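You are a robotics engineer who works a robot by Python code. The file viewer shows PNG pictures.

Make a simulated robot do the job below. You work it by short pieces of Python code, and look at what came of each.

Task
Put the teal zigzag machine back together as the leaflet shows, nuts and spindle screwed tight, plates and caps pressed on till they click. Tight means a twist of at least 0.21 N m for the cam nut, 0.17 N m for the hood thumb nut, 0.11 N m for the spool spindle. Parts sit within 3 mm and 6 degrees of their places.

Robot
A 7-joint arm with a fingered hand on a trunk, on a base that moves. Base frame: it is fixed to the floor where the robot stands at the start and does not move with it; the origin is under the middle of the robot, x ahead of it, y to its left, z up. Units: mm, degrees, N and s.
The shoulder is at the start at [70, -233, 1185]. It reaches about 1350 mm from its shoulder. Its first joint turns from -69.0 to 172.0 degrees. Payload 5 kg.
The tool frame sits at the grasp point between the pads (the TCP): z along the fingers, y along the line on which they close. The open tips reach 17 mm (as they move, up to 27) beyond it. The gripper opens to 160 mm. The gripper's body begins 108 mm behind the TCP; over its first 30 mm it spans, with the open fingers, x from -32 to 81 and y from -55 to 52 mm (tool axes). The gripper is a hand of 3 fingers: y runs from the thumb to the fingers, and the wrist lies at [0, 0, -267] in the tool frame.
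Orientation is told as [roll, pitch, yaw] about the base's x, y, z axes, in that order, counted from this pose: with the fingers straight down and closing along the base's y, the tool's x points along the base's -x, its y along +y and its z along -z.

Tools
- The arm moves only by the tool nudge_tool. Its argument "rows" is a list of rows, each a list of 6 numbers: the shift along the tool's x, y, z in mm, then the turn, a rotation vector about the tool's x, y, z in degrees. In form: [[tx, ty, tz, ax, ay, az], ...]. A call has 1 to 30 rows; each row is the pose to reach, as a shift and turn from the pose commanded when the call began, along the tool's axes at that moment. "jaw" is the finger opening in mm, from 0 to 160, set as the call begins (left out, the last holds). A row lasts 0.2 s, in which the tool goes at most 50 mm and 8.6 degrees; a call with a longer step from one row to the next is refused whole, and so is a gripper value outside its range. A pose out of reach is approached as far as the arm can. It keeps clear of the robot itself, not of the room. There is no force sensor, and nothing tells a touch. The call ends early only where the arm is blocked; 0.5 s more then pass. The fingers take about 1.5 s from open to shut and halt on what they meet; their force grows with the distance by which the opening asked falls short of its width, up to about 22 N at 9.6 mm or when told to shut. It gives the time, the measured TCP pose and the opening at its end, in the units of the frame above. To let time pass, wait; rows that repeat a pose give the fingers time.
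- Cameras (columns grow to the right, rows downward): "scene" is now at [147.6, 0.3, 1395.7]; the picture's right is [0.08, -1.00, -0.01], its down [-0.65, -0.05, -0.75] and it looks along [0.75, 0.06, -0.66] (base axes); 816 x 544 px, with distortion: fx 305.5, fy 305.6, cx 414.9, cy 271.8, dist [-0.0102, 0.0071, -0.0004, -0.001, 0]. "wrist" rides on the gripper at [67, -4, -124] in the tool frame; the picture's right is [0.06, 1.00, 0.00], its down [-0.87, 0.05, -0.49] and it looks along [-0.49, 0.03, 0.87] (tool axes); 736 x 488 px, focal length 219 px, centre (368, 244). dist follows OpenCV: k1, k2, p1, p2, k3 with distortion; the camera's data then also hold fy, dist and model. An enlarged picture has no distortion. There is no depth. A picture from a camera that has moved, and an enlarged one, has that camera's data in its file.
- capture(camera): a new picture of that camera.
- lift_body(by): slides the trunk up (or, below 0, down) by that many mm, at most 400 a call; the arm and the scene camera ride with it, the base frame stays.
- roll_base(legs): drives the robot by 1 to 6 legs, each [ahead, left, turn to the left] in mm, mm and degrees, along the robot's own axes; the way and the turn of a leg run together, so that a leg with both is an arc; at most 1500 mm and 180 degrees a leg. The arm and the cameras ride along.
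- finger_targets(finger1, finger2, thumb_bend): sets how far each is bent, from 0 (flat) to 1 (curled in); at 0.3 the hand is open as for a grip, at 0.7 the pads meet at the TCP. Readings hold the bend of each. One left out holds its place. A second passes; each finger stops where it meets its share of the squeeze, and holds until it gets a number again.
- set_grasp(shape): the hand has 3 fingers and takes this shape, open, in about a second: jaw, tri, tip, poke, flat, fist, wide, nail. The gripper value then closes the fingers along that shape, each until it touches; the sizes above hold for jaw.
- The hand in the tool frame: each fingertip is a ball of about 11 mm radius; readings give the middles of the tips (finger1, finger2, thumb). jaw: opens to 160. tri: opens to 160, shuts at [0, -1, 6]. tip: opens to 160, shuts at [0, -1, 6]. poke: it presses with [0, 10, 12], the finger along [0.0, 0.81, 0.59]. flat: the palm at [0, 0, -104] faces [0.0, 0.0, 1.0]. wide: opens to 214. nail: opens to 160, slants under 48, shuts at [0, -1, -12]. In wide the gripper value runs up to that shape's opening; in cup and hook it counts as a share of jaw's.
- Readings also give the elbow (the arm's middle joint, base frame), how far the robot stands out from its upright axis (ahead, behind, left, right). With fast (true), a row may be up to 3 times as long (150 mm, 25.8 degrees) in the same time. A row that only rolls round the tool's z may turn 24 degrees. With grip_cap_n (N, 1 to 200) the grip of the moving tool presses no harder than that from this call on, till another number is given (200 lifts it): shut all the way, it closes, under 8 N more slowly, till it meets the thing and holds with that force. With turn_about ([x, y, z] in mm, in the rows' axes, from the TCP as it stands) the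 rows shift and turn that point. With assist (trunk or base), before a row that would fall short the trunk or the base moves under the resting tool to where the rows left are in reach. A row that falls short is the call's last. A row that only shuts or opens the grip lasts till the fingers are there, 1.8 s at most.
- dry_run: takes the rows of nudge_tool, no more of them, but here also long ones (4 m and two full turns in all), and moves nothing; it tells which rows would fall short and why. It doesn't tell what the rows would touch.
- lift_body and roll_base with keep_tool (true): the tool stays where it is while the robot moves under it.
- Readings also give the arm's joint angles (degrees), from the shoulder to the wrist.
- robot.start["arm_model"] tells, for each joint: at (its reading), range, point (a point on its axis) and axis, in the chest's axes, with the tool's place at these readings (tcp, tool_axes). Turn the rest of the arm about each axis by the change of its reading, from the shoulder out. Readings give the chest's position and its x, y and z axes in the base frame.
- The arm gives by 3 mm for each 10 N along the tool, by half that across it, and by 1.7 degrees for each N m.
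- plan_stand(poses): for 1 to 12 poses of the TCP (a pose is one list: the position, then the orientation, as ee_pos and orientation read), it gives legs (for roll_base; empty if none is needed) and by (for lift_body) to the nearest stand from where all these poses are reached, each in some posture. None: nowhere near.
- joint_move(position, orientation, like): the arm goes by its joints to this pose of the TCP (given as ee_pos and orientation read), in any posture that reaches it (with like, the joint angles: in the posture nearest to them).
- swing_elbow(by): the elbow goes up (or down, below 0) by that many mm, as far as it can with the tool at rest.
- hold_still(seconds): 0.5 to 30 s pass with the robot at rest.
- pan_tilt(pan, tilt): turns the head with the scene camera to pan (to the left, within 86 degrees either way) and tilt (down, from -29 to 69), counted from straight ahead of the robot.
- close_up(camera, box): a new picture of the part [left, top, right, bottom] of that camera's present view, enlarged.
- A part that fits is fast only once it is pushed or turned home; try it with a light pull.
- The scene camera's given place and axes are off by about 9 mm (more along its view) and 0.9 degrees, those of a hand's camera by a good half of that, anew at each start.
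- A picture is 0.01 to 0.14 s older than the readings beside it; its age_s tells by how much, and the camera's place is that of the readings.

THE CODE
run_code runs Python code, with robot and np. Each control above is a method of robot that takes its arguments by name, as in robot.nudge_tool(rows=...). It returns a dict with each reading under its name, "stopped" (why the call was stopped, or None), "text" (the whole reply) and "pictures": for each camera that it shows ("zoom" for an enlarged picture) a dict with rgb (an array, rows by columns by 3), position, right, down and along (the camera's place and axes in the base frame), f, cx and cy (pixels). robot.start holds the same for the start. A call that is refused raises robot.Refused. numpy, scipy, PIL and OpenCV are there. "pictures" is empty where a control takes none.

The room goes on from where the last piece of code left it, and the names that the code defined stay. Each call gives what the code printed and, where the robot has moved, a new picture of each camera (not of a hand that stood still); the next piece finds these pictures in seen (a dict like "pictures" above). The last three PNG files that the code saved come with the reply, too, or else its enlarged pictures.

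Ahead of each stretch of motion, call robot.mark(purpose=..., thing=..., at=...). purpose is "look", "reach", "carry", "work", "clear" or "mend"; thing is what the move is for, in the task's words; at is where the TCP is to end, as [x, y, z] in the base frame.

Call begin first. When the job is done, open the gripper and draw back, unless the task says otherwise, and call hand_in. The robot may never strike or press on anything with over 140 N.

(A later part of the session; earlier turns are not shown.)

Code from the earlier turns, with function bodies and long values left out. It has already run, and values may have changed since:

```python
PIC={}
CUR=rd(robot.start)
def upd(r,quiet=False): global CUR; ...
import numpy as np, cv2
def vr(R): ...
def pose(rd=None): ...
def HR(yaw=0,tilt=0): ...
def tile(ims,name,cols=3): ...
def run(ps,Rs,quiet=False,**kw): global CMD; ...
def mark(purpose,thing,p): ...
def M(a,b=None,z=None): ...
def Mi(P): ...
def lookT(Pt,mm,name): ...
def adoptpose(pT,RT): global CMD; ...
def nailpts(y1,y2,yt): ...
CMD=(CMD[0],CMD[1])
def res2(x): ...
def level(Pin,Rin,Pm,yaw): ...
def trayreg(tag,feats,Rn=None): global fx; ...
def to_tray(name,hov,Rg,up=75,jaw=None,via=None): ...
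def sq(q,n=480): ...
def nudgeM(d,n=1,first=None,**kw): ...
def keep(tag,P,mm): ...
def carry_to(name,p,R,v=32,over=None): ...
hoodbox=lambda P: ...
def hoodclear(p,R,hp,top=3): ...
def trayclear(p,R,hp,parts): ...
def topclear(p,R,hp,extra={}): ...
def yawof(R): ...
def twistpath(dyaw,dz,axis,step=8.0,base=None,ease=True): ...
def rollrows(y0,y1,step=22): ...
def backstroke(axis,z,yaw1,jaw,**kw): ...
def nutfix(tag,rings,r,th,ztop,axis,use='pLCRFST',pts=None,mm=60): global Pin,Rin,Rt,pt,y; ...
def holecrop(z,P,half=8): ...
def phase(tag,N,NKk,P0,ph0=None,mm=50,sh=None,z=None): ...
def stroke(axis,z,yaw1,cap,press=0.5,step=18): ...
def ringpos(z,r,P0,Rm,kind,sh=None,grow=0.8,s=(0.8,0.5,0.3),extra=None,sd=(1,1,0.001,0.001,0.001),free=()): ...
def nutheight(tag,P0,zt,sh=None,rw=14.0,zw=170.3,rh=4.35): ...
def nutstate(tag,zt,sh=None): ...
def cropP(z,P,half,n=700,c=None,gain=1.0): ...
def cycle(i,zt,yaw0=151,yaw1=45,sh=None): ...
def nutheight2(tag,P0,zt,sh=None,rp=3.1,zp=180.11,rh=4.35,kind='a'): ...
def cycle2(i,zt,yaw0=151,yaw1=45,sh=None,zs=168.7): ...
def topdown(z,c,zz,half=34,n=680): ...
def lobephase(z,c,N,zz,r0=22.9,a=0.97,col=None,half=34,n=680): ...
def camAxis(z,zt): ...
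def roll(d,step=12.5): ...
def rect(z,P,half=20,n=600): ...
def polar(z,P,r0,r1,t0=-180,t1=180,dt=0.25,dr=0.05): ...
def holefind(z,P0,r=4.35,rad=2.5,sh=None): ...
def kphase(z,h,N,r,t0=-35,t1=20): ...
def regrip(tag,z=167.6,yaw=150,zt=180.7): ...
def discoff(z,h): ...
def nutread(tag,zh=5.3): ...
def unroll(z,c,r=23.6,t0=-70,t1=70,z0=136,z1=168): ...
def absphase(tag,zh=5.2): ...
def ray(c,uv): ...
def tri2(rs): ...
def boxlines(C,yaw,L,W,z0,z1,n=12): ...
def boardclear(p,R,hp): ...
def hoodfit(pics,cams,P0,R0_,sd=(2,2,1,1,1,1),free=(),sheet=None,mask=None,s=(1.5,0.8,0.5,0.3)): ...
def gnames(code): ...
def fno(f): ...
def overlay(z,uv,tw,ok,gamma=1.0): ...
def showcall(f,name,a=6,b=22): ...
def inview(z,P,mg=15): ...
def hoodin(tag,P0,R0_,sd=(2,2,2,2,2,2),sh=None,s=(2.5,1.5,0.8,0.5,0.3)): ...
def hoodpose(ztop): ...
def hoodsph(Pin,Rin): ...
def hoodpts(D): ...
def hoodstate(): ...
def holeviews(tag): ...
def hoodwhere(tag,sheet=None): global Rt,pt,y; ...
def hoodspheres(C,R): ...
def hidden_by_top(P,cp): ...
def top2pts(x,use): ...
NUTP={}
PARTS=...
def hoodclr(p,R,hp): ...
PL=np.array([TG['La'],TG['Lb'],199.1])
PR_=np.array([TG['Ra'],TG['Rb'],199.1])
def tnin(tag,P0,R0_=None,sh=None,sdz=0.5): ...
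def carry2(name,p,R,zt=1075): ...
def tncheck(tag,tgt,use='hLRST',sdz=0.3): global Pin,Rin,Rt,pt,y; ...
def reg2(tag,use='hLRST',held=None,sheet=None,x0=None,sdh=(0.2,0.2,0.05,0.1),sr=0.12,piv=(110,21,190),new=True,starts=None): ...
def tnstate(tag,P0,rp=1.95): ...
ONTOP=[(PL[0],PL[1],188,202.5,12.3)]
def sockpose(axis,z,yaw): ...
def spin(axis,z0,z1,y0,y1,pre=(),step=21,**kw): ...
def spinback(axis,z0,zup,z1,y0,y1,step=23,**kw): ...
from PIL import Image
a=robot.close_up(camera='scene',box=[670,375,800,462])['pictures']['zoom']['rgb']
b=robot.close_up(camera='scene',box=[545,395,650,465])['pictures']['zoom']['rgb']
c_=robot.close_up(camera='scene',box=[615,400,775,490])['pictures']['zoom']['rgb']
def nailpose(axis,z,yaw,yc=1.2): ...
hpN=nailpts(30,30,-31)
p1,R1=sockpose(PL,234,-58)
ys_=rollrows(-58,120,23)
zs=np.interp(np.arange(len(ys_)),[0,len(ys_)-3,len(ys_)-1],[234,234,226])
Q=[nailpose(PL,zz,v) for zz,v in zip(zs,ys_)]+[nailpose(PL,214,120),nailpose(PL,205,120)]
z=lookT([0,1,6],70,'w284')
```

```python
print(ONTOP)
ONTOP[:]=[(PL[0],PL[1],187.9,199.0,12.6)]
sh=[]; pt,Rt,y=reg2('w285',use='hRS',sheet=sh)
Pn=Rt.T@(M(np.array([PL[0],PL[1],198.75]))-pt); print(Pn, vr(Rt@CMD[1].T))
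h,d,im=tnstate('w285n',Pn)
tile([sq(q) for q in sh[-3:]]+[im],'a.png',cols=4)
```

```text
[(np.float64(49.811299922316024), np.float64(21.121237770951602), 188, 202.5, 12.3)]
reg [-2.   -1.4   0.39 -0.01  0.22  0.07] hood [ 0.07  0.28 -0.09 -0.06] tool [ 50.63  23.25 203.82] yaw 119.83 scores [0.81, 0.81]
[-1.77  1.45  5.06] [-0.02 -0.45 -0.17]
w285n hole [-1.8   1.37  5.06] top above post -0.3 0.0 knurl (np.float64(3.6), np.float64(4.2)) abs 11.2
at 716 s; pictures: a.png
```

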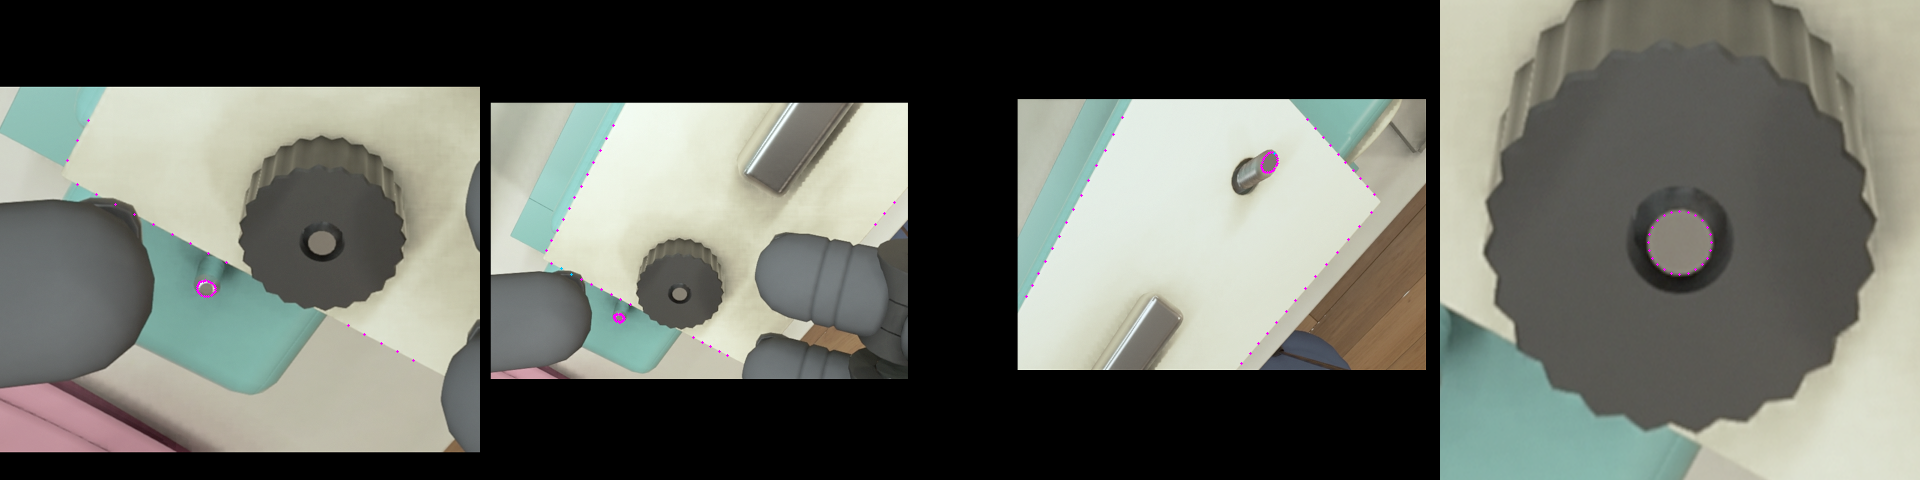

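```python
adoptpose(pt,Rt)
Rk=CMD[1]
def nailp(axis,z,R,yc=1.2,xc=0.0): return M(np.array([axis[0],axis[1],z]))-R@np.array([xc,yc,0])
mark('reach','hood thumb nut',nailp(PL,187.4,Rk))
r=run([nailp(PL,196,Rk),nailp(PL,189.5,Rk),nailp(PL,187.4,Rk)],[Rk]*3)
r=run([CMD[0]],[Rk],jaw=0,grip_cap_n=7)
h,d,im=tnstate('w286n',np.array([0,1.2,-11.3]))
z=lookT([0,1,-8],70,'w286'); tile([sq(z['rgb']),im],'a.png',cols=2)
```

```text
t 717.5 stop None T [  20.72  481.78 1009.9 ] ori [0.2, 0.1, 151.4] w 38.1 tips [[15.4, 28.7, -12.4], [-15.0, 28.7, -11.7], [0.2, -31.0, -13.9]] q [126.5, 13.9, -127.6, 113.2, -52.0, 22.3, -15.0] elb [ 382.83  395.55 1596.3 ]
  err [-0.95 -2.02  1.15] [-0.1   0.27 -0.03]
t 719.0 stop None T [  21.01  481.48 1009.7 ] ori [0.2, 0.1, 151.4] w 12.9 tips [[14.9, 17.6, -13.0], [-14.6, 13.5, -10.6], [0.0, -21.7, -12.9]] q [126.5, 14.0, -127.6, 113.3, -52.0, 22.2, -15.0] elb [ 381.01  398.32 1596.7 ]
  err [-0.66 -2.32  0.95] [-0.1   0.27 -0.03]
w286n hole [  1.93   0.71 -11.3 ] top above post -0.4 0.0 knurl (np.float64(4.3), np.float64(3.6)) abs 10.5
at 719 s; pictures: scene, wrist, a.png
```

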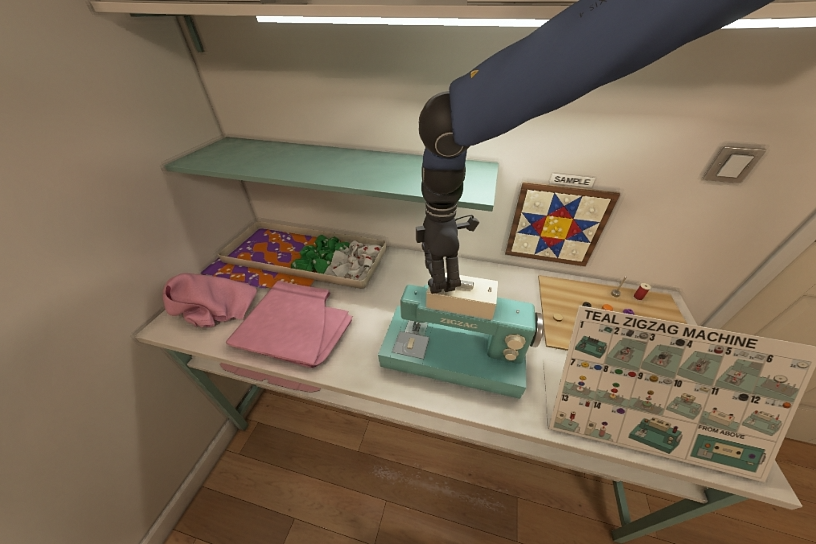

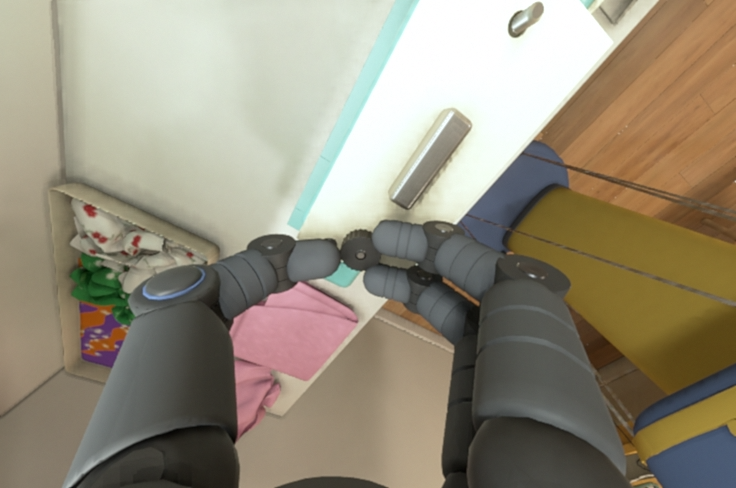

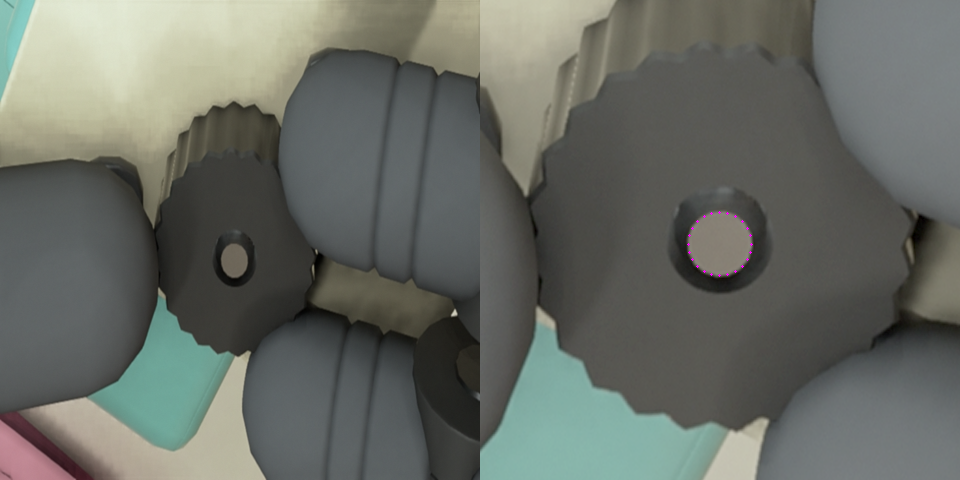

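```python
sh=[]; pt,Rt,y=reg2('w287',use='hR',sheet=sh,x0=y[:6])
Pn=Rt.T@(M(np.array([PL[0],PL[1],198.75]))-pt); print(Pn, vr(Rt@CMD[1].T), Mi(CMD[0]))
h,d,im=tnstate('w287n',Pn)
tile([sq(q) for q in sh[-3:]]+[im],'a.png',cols=4)
```

```text
reg [-2.08 -1.86 -0.6   0.15  0.06 -0.09] hood [-0.05  0.13 -0.01  0.03] tool [ 48.24  20.82 188.28] yaw 119.86 scores [0.76, 0.76]
[  1.53   0.54 -10.47] [-0.16  0.27  0.02] [ 49.23  22.17 187.39]
w287n hole [  1.38   0.7  -10.47] top above post -0.4 0.0 knurl (np.float64(4.1), np.float64(3.4)) abs 10.7
at 719 s; pictures: a.png
```

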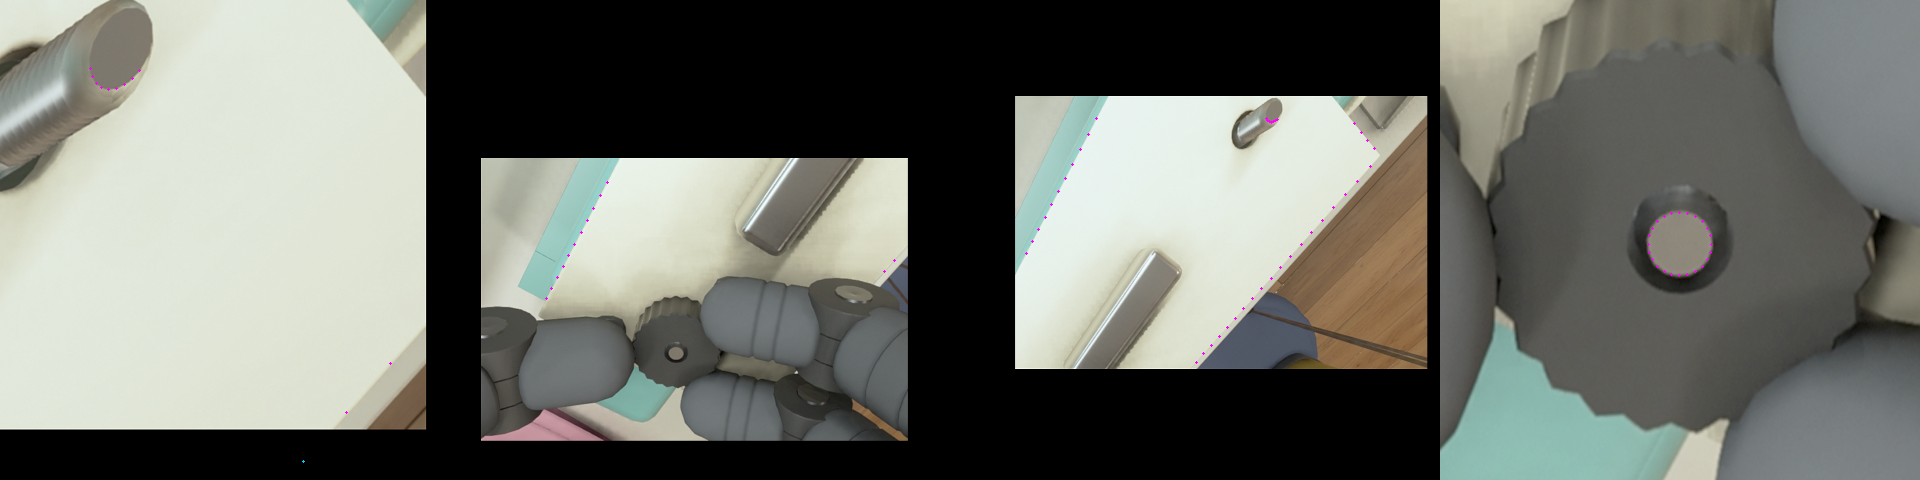

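```python
def errz():
    p_,R_=pose(); return np.round(vr(R_@CMD[1].T),2)
mark('work','hood thumb nut',CMD[0])
Rk=CMD[1]
r=run([CMD[0]+Rk@np.array([1.3,0,0.8])],[Rk],jaw=0,grip_cap_n=200)
h,d,im0=tnstate('w288n',np.array([0.3,0.8,-11.0]))
r=roll(10)
h,d,im=tnstate('w289n',h)
z=lookT([0,1,-8],70,'w289'); tile([im0,im,sq(z['rgb'])],'a.png',cols=3)
```

```text
t 719.7 stop None T [  21.06  481.57 1009.6 ] ori [0.3, 0.1, 151.3] w 11.8 tips [[14.9, 16.5, -11.0], [-15.0, 12.9, -12.3], [0.0, -20.3, -13.3]] q [126.4, 14.0, -127.6, 113.1, -52.0, 22.4, -15.1] elb [ 386.84  395.2  1598.2 ]
  err [-1.74 -2.88  1.64] [-0.19  0.22 -0.13]
w288n hole [  1.42   0.87 -11.  ] top above post -0.4 0.0 knurl (np.float64(4.4), np.float64(3.1)) abs 10.3
t 720.3 stop None T [  21.59  483.   1010.4 ] ori [0.1, 0.1, 142.2] w 10.5 tips [[14.6, 14.7, -10.9], [-14.4, 14.1, -11.4], [0.0, -20.3, -13.3]] q [125.9, 14.4, -127.0, 113.2, -52.7, 22.0, -6.1] elb [ 387.14  400.65 1594.3 ]
  err [-1.21 -1.45  2.44] [-0.04  0.33  0.77]
w289n hole [  0.79   0.52 -11.  ] top above post -0.4 0.0 knurl (np.float64(10.8), np.float64(5.1)) abs 9.8
at 720 s; pictures: scene, wrist, a.png
```

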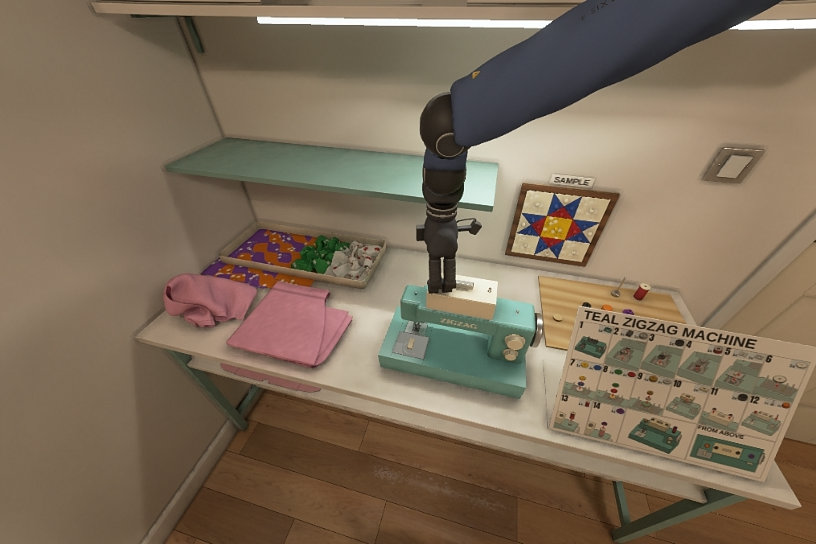

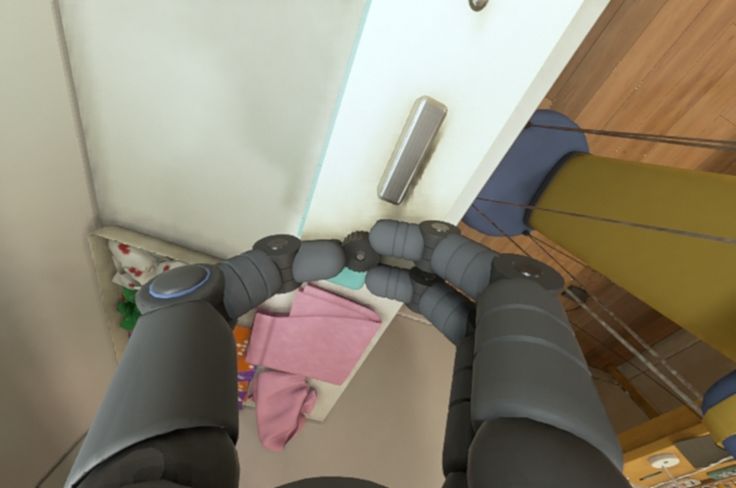

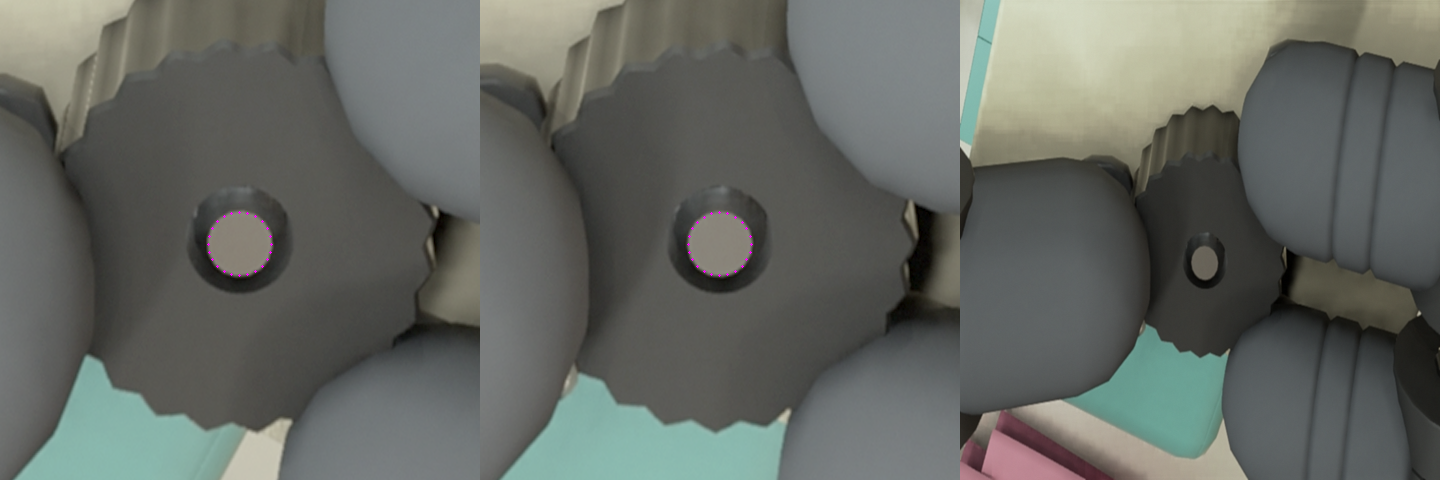

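```python
r=roll(20,step=10)
h,d,im=tnstate('w290n',h)
z=lookT([0,1,-8],70,'w290'); tile([im,sq(z['rgb'])],'a.png',cols=2)
```

```text
t 721.1 stop None T [  22.11  483.27 1010.3 ] ori [-0.4, 0.2, 122.2] w 10.6 tips [[15.5, 14.2, -11.0], [-15.1, 15.7, -11.1], [0.0, -20.3, -13.3]] q [124.3, 15.5, -124.5, 113.1, -55.9, 20.8, 13.2] elb [ 394.88  405.98 1578.7 ]
  err [-0.7  -1.18  2.34] [0.42 0.26 0.77]
w290n hole [  0.03   0.85 -11.  ] top above post -0.45 0.0 knurl (np.float64(4.1), np.float64(9.6)) abs 11.5
at 721 s; pictures: scene, wrist, a.png
```

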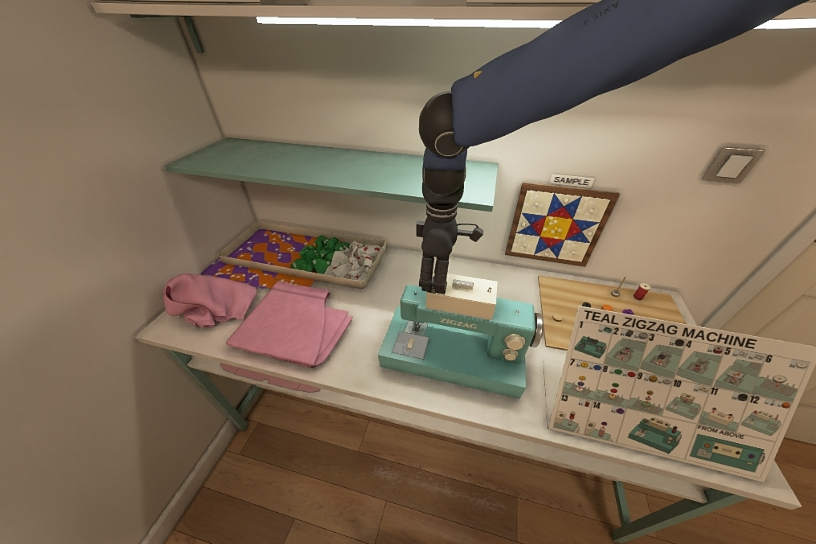

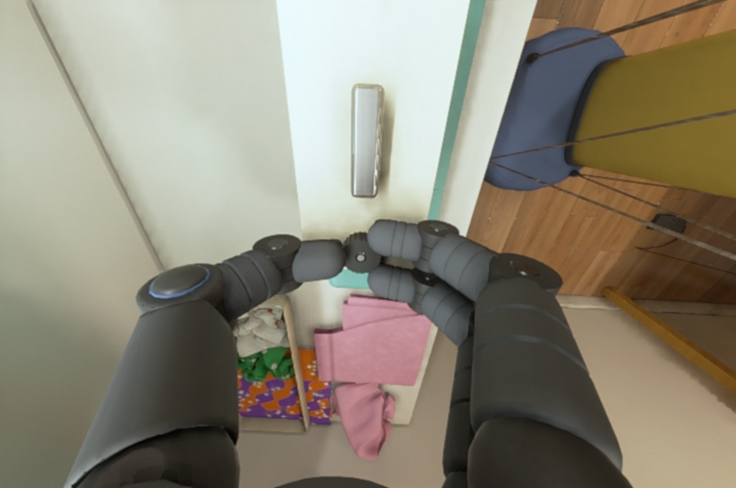

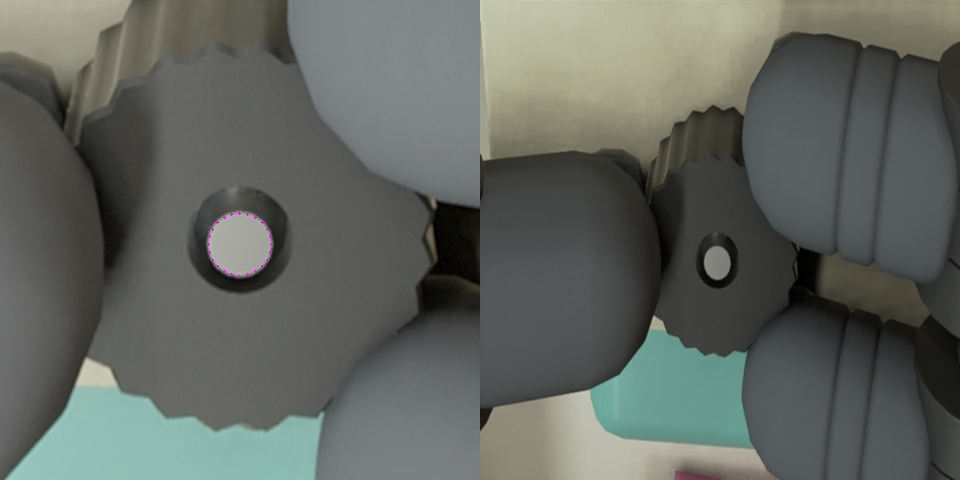

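```python
print(PARTS.keys(), NUTP)
hpN=nailpts(28,28,-30)
N2=np.array(NUTP['n2'])
for yw in (75,90,105,120,135,150):
    R=HR(yw,0); p=np.array([N2[0],N2[1],768.3])-R@np.array([0.3,0.9,0])
    print(yw,sorted([c for c in trayclear(p,R,hpN,PARTS)],key=lambda c:c[1])[:5],boardclear(p,R,hpN))
for yw in (170,165,160,155,150,70,65,60,55):
    print(yw,hoodclr(*nailpose(PR_,191,yw),nailpts(17,17,-21)),hoodclr(*nailpose(PR_,191,yw),hpN))
Image.fromarray(seen['scene']['rgb']).save('a.png')
```

```text
dict_keys(['n2', 'or', 'pu', 'r1', 'r2', 'r3', 'r4', 'r5', 'sp', 'rod', 'so']) {'n1': array([418.32, 747.03, 779.06]), 'n2': array([470.15, 749.13, 779.49])}
75 [('n2', -4.6, 'thd'), ('r2', 5.4, 'f2d'), ('r3', 26.0, 'f1d'), ('or', 34.1, 'thm'), ('r1', 45.4, 'f2d')] 85.5
90 [('n2', -4.6, 'thd'), ('r2', 1.6, 'f2d'), ('r3', 14.5, 'f1d'), ('or', 29.0, 'f1tip'), ('r1', 55.6, 'f2d')] 88.0
105 [('n2', -4.6, 'thd'), ('r2', 5.3, 'f2d'), ('r3', 8.1, 'f1d'), ('or', 21.0, 'f1tip'), ('rod', 65.6, 'cam')] 85.4
120 [('n2', -4.6, 'thd'), ('r3', 9.5, 'f1d'), ('or', 13.4, 'f1tip'), ('r2', 15.8, 'f2d'), ('rod', 57.4, 'cam')] 85.6
135 [('n2', -4.6, 'thd'), ('or', 4.1, 'f1d'), ('r3', 8.4, 'f2d'), ('r2', 26.6, 'f2d'), ('rod', 56.3, 'cam')] 72.9
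150 [('or', -6.0, 'f1d'), ('n2', -4.6, 'thd'), ('r3', 8.7, 'f2d'), ('r2', 34.3, 'f2tip'), ('pu', 47.5, 'f1m')] 62.1
170 [('handle', 18.2, 'thm'), ('hood', 4.1, 'f2tip')] [('handle', 22.5, 'thm'), ('hood', 5.6, 'f2tip')]
165 [('handle', 18.4, 'thm'), ('hood', 4.1, 'f2tip')] [('handle', 22.7, 'thm'), ('hood', 5.0, 'f2tip')]
160 [('handle', 18.8, 'thm'), ('hood', 4.1, 'f2tip')] [('handle', 22.9, 'thm'), ('hood', 4.5, 'f2tip')]
155 [('handle', 19.3, 'thm'), ('hood', 4.1, 'f2tip')] [('handle', 23.2, 'thm'), ('hood', 4.2, 'f2tip')]
150 [('handle', 19.7, 'thm'), ('hood', 4.1, 'f2tip')] [('handle', 23.6, 'thm'), ('hood', 4.1, 'f2tip')]
70 [('handle', 7.2, 'f2tip'), ('hood', 4.1, 'f1tip')] [('handle', 8.5, 'f2tip'), ('hood', 4.1, 'f1tip')]
65 [('handle', 5.5, 'f2d'), ('hood', 4.1, 'f1tip')] [('handle', 5.9, 'f2tip'), ('hood', 4.1, 'f1tip')]
60 [('handle', 3.6, 'f2d'), ('hood', 4.1, 'f1tip')] [('handle', 3.4, 'f2tip'), ('hood', 4.1, 'f1tip')]
55 [('handle', 1.7, 'f2d'), ('hood', 4.1, 'f1tip')] [('handle', 1.0, 'f2tip'), ('hood', 4.1, 'f1tip')]
at 721 s; pictures: a.png
```

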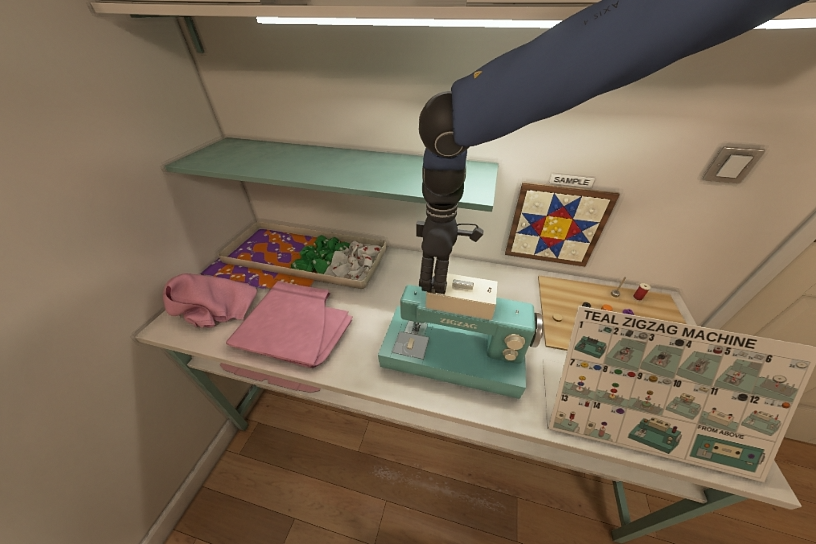

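```python
hpN=nailpts(28,28,30)
print(np.asarray(hpN[0])[np.asarray(hpN[1])=='thtip'])
for yw in (100,105,110,115,120):
    R=HR(yw,0); p=np.array([N2[0],N2[1],768.3])-R@np.array([0.3,0.9,0])
    print(yw,sorted([c for c in trayclear(p,R,hpN,PARTS)],key=lambda c:c[1])[:5],boardclear(p,R,hpN))
for yw in (165,160,155,150,145,140,70,65,60,55):
    print(yw,hoodclr(*nailpose(PR_,191,yw),nailpts(17,17,21)),hoodclr(*nailpose(PR_,191,yw),hpN))
Image.fromarray(seen['scene']['rgb']).save('a.png')
```

```text
[[  0. -30. -14.  12.]]
100 [('r2', 3.2, 'f2d'), ('n2', 6.8, 'thtip'), ('r3', 9.5, 'f1d'), ('or', 23.7, 'f1tip'), ('r1', 64.0, 'f2d')] 67.9
105 [('r2', 5.3, 'f2d'), ('n2', 6.8, 'thtip'), ('r3', 8.1, 'f1d'), ('or', 21.0, 'f1tip'), ('rod', 65.6, 'cam')] 69.1
110 [('n2', 6.8, 'thtip'), ('r3', 7.7, 'f1d'), ('r2', 8.3, 'f2d'), ('or', 18.4, 'f1tip'), ('rod', 62.2, 'cam')] 70.7
115 [('n2', 6.8, 'thtip'), ('r3', 8.1, 'f1d'), ('r2', 11.8, 'f2d'), ('or', 15.9, 'f1tip'), ('rod', 59.4, 'cam')] 72.8
120 [('n2', 6.8, 'thtip'), ('r3', 9.5, 'f1d'), ('or', 13.4, 'f1tip'), ('r2', 15.8, 'f2d'), ('rod', 57.4, 'cam')] 75.3
165 [('handle', -2.6, 'thd'), ('hood', 4.1, 'f2tip')] [('handle', -4.4, 'thd'), ('hood', 5.0, 'f2tip')]
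160 [('handle', -0.8, 'thd'), ('hood', 4.1, 'f2tip')] [('handle', -2.1, 'thd'), ('hood', 4.5, 'f2tip')]
155 [('handle', 1.5, 'thd'), ('hood', 4.1, 'f2tip')] [('handle', 0.6, 'thd'), ('hood', 4.2, 'f2tip')]
150 [('handle', 4.0, 'thd'), ('hood', 4.1, 'f2tip')] [('handle', 3.4, 'thd'), ('hood', 4.1, 'f2tip')]
145 [('handle', 6.7, 'thd'), ('hood', 4.1, 'f2tip')] [('handle', 6.1, 'thtip'), ('hood', 4.1, 'f2tip')]
140 [('handle', 9.3, 'thd'), ('hood', 4.1, 'f2tip')] [('handle', 8.7, 'thtip'), ('hood', 4.1, 'f2tip')]
70 [('handle', 7.2, 'f2tip'), ('hood', 4.1, 'f1tip')] [('handle', 8.5, 'f2tip'), ('hood', 4.1, 'f1tip')]
65 [('handle', 5.5, 'f2d'), ('hood', 4.1, 'f1tip')] [('handle', 5.9, 'f2tip'), ('hood', 4.1, 'f1tip')]
60 [('handle', 3.6, 'f2d'), ('hood', 4.1, 'f1tip')] [('handle', 3.4, 'f2tip'), ('hood', 4.1, 'f1tip')]
55 [('handle', 1.7, 'f2d'), ('hood', 4.1, 'f1tip')] [('handle', 1.0, 'f2tip'), ('hood', 4.1, 'f1tip')]
at 721 s; pictures: a.png
```

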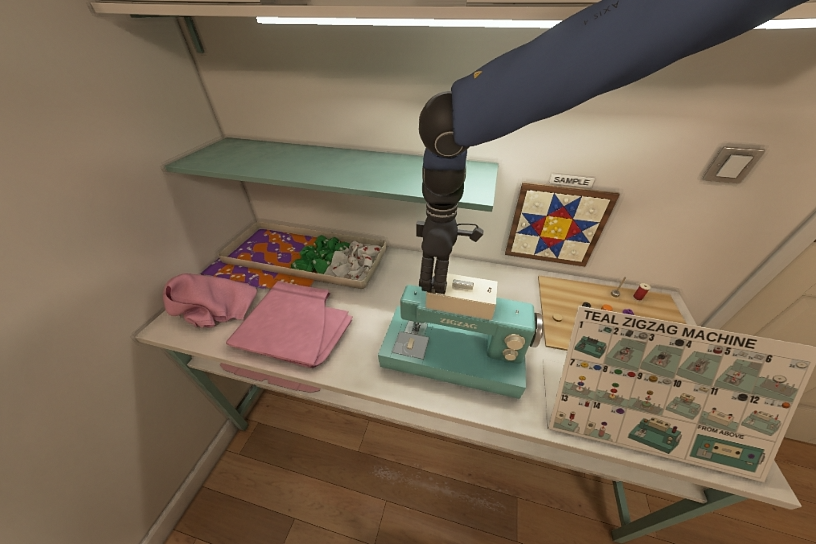

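```python
mark('clear','hood thumb nut',CMD[0]+[0,0,14])
r=run([CMD[0]+[0,0,2.0],CMD[0]+[0,0,14]],[CMD[1]]*2,jaw=36,grip_cap_n=6)
Rg=HR(115,0); hov=np.array([N2[0],N2[1],797])-Rg@np.array([0.3,0.9,0])
r=to_tray('second hood thumb nut',hov,Rg)
pt,Rt=trayreg('w291',['nut2','spool','purple'],Rg)
print(Rt.T@(N2-pt),CUR['fingertips'])
z=lookT(list(Rt.T@(N2-pt)),90,'w291n'); Image.fromarray(z['rgb']).save('a.png')
```

```text
t 722.0 stop None T [  22.96  482.75 1024.9 ] ori [-0.3, 0.2, 121.5] w 25.7 tips [[14.8, 23.7, -10.4], [-15.4, 24.6, -11.3], [0.2, -27.9, -13.8]] q [125.5, 15.7, -124.2, 113.2, -56.0, 22.2, 13.8] elb [ 397.3  399.8 1584.6]
  err [ 0.16 -1.7   2.94] [0.32 0.25 0.07]
every row is in reach
fingertips at the last pose, as now bent (base frame): [[882.0, -36.0, 810.0], [856.0, -20.0, 810.0], [901.0, 20.0, 812.0]]
[(6.1, 'f2tip', 'hood', 1), (11.5, 'f1tip', 'tray', 20), (16.5, 'f1tip', 'handle', 2)]
222.24650348624576 [ 109.   38. -147.   79.  -47.   22.  -63.]
t 727.3 stop None T [467.29 750.41 797.6 ] ori [-0.3, 0.0, 146.7] w 34.5 tips [[15.1, 28.9, -11.1], [-14.8, 28.6, -11.6], [-0.3, -30.5, -13.4]] q [100.2, 45.3, -125.3, 78.5, -63.4, 11.9, -71.3] elb [ 658.78  399.44 1339.5 ]
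  err [-2.2   0.59  0.6 ] [0.27 0.13 0.1 ]
regT [ 2.93  1.01 -1.56  0.02 -0.06  0.  ] [('nut2', 0.3)]
tool [469.11 750.85 798.61] [0.28 0.02 0.04]
[ 0.18  2.09 19.11] [[15.1, 28.9, -11.1], [-14.8, 28.6, -11.6], [-0.3, -30.5, -13.4]]
at 727 s; pictures: scene, wrist, a.png
```

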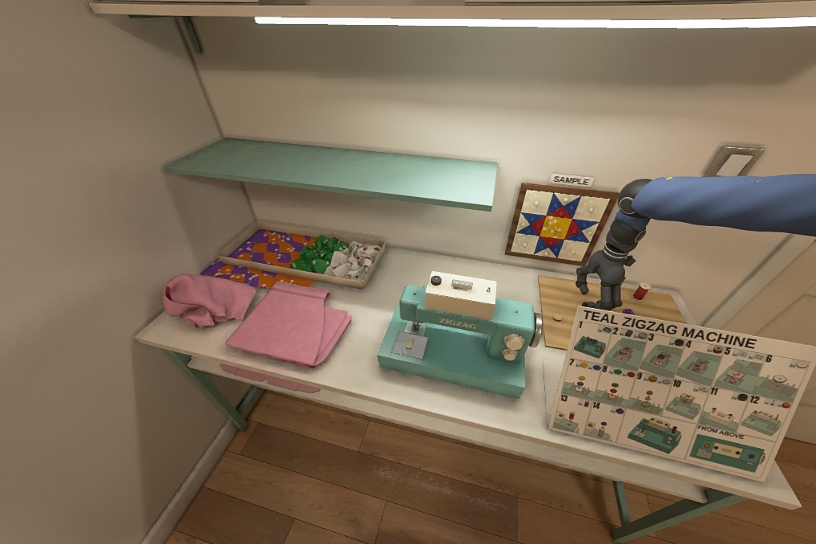

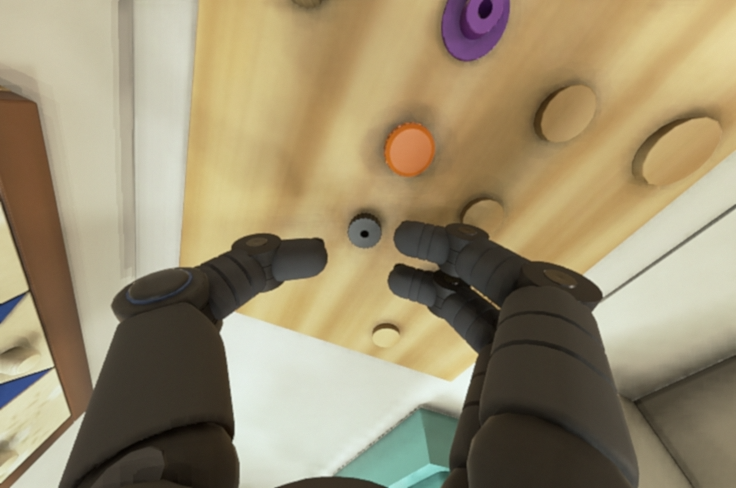

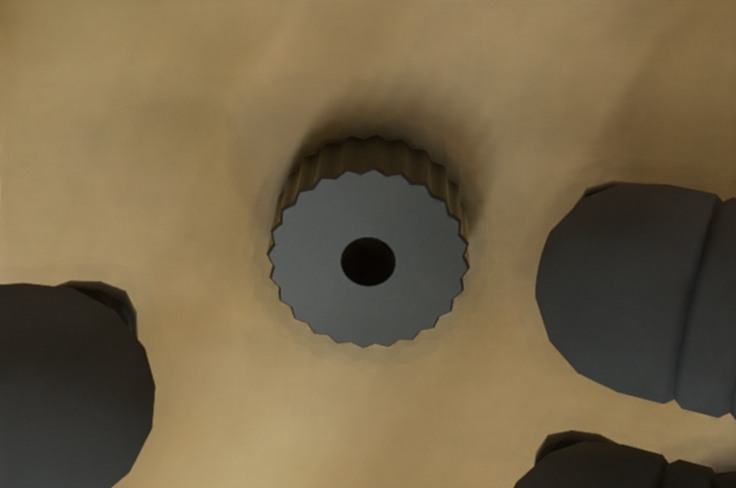

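```python
sh=[]; Pn,Rn=tnin('w291g',np.array([0.18,2.09,18.6]),sh=sh,sdz=2.0)
z1=keep('w291or',[531,752,778],50); z2=keep('w291pu',[596.3,754.5,778],60)
tile([sq(sh[0]),z1['rgb'],z2['rgb']],'a.png',cols=3)
print(PARTS['or'],PARTS['sp'],PARTS['rod'],PARTS['so'],PARTS['pu'])
```

```text
in hand [ 0.66  2.17 18.77] tilt [-0.04 -0.11] phase [0.4 0.4 8.5 0.3] 0.1
('cyl', 531, 752, 15, 781) ('cyl', 572, 836, 12.7, 782) ('cyl', 572, 836, 3.2, 846) ('cyl', 642.7, 838, 14, 824) ('cyl', 596.3, 754.5, 16, 782)
at 727 s; pictures: none, as the robot has not moved
```

```python
adoptpose(pt,Rt); P0_,Rk=CMD
dl=Rk@np.array([0.36,1.27,0]); dn=np.array([0,0,-30.2])
mark('reach','second hood thumb nut',P0_+dl+dn)
r=run([P0_+dl+dn*f for f in (0.4,0.75,0.93,1.0)],[Rk]*4)
sh=[]; Pn,Rn=tnin('w292g',np.array([0.3,0.9,-11.3]),sh=sh,sdz=1.0)
z=lookT([0,1,-8],80,'w292'); tile([sq(sh[0]),z['rgb']],'a.png',cols=2)
```

```text
t 728.6 stop None T [467.99 750.22 767.8 ] ori [-0.3, 0.0, 146.7] w 34.5 tips [[15.1, 28.9, -11.1], [-14.8, 28.6, -11.6], [-0.3, -30.5, -13.4]] q [97.7, 44.9, -125.2, 77.3, -61.6, 11.1, -71.6] elb [ 652.11  401.77 1322.6 ]
  err [-1.98  0.36 -0.6 ] [-0.    0.1   0.06]
in hand [  0.58   1.19 -11.29] tilt [-0.36 -0.27] phase [ 0.2  0.3  7.9 14.6] 0.2
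at 729 s; pictures: scene, wrist, a.png
```

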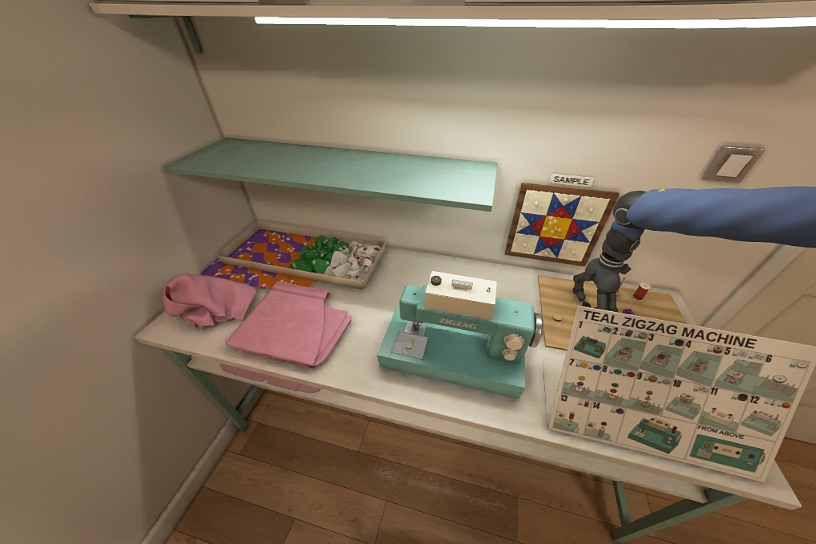

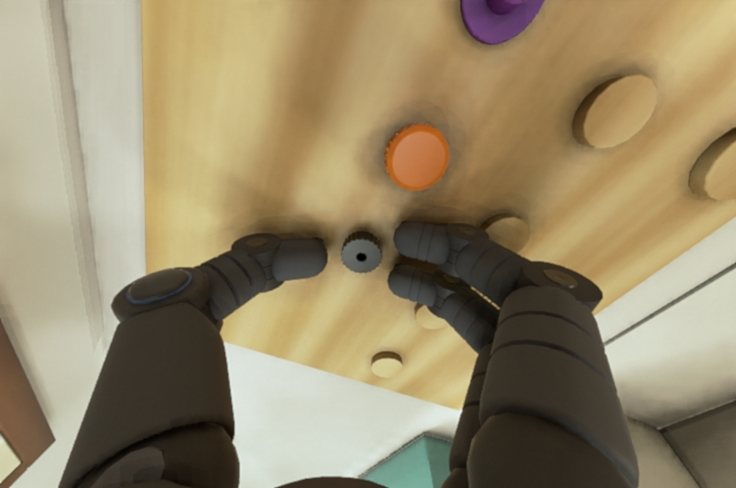

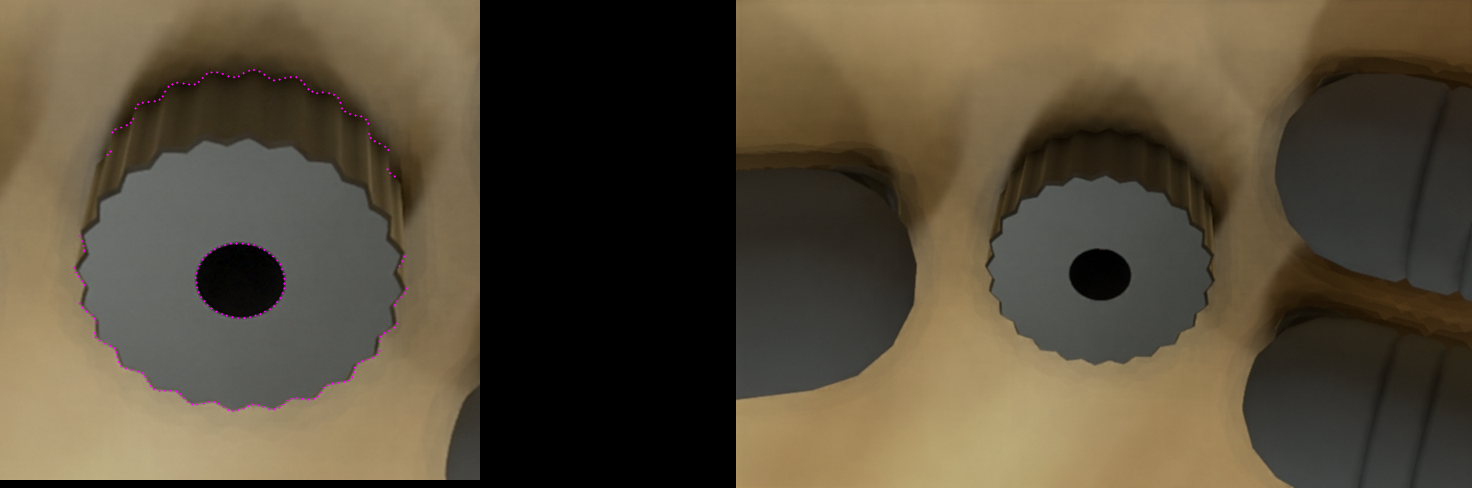

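```python
r=run([CMD[0]],[Rk],jaw=0,grip_cap_n=6)
P0_=CMD[0]; mark('carry','second hood thumb nut',P0_+[0,0,24])
r=run([P0_+[0,0,v] for v in (4,12,24)],[Rk]*3)
sh=[]; Pin,Rin=tnin('w293g',np.array([0.3,0.9,-11.3]),sh=sh,sdz=0.7)
z=lookT([0,1,-8],80,'w293'); tile([sq(sh[0]),z['rgb']],'a.png',cols=2)
```

```text
t 730.1 stop None T [467.82 750.32 767.8 ] ori [-0.3, 0.0, 146.7] w 11.6 tips [[15.3, 14.7, -11.1], [-16.3, 14.2, -10.8], [0.6, -21.6, -12.7]] q [97.7, 44.9, -125.2, 77.3, -61.6, 11.1, -71.5] elb [ 652.11  401.77 1322.6 ]
  err [-2.15  0.46 -0.6 ] [-0.    0.1   0.06]
t 731.3 stop None T [468.25 750.64 792.5 ] ori [-0.3, 0.0, 146.7] w 11.4 tips [[15.3, 14.7, -11.1], [-16.3, 14.2, -10.8], [0.6, -21.6, -12.7]] q [99.4, 45.3, -124.7, 78.2, -63.3, 11.5, -71.5] elb [ 659.24  399.62 1334.8 ]
  err [-1.72  0.78  0.1 ] [-0.    0.1   0.06]
in hand [  0.48   0.75 -11.72] tilt [-0.19  2.3 ] phase [14.   3.1 13.3 13.8] 13.4
at 731 s; pictures: scene, wrist, a.png
```

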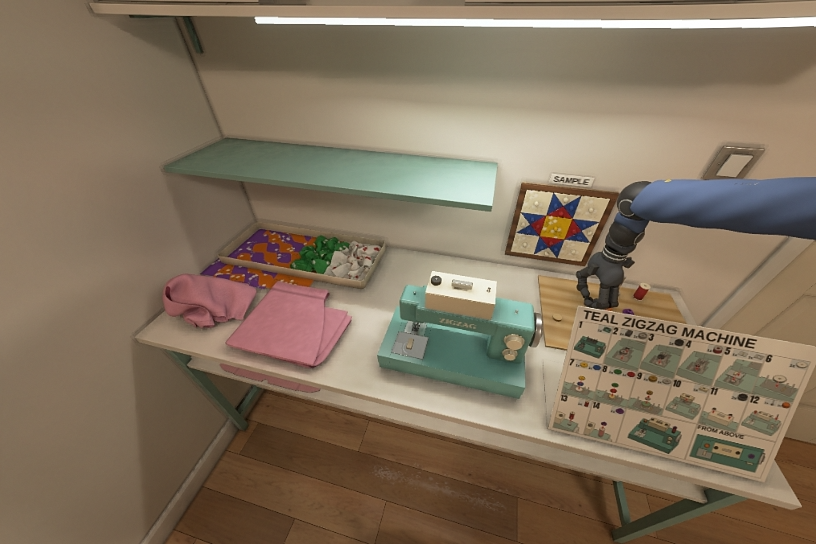

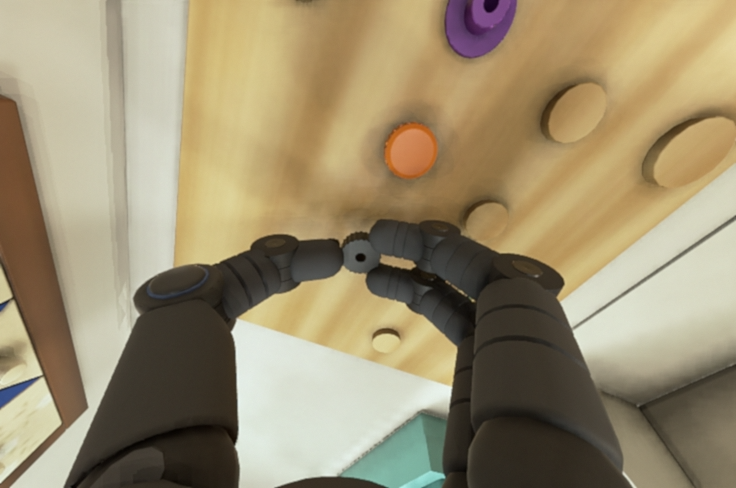

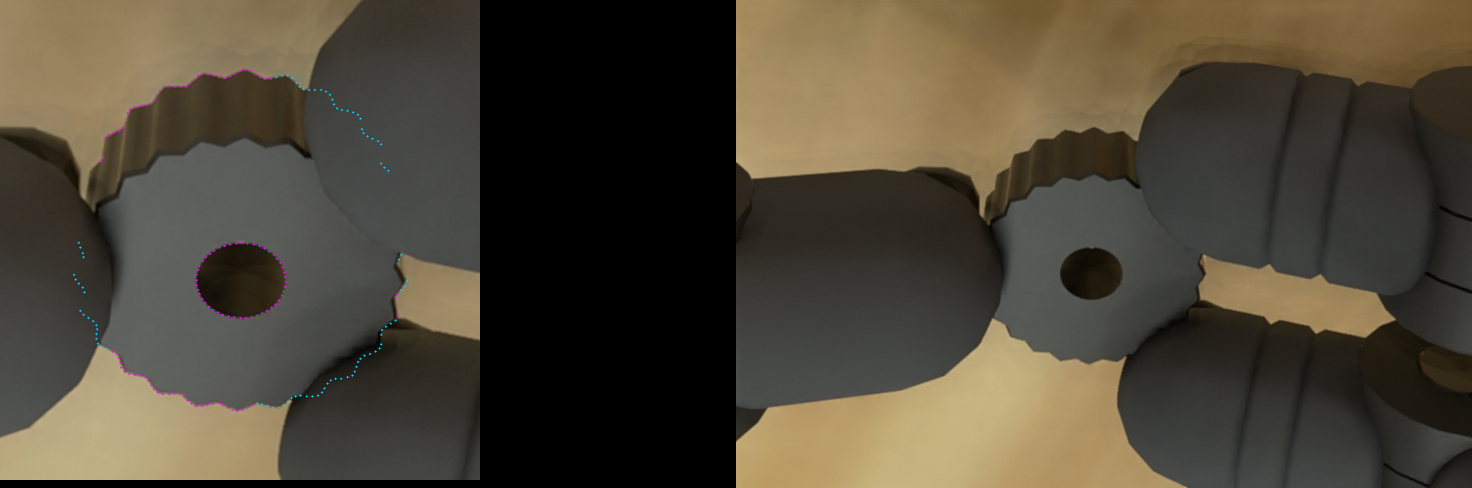

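```python
p,R=level(Pin,Rin,M(np.array([PR_[0],PR_[1],216.5])),142)
r=carry2('second hood thumb nut',p,R,zt=1058)
ONTOP[:]=[(PL[0],PL[1],187.9,199.0,12.6)]
o=tncheck('w294',PR_,use='hT')
```

```text
every row is in reach
fingertips at the last pose, as now bent (base frame): [[500.0, 116.0, 1039.0], [470.0, 119.0, 1039.0], [489.0, 154.0, 1040.0]]
[(36.5, 'thtip', 'postR', 14), (53.7, 'thm', 'handle', 14), (56.4, 'thtip', 'hood', 13)]
206.96319290027697 [ 116.   32. -111.  118.  -75.   17.  -49.] 18
t 735.3 stop None T [ 141.95  484.57 1026.9 ] ori [2.0, -0.3, 173.5] w 11.1 tips [[14.6, 13.7, -11.2], [-14.2, 14.7, -11.5], [0.6, -21.6, -12.7]] q [120.9, 30.2, -117.8, 118.4, -69.1, 19.2, -47.2] elb [ 529.31  404.65 1533.8 ]
  err [-1.45 -0.04  0.79] [ 0.1  0.3 -0.1]
in hand [  0.46   0.11 -11.73] tilt [0.46 0.28] phase [13.7  0.7 12.  13.6] 11.8
reg [-0.89 -0.78 -0.08 -0.02  0.17 -0.06] hood [0.16 0.02 0.   0.04] tool [169.69  20.14 204.92] yaw 141.93 scores [0.75, 0.75]
part bottom - target [-1.58 -0.66  7.15]  top-target [-1.76 -0.37 17.54] tilt(a,b) [-1.03  1.62]
at 735 s; pictures: scene, wrist, a.png
```

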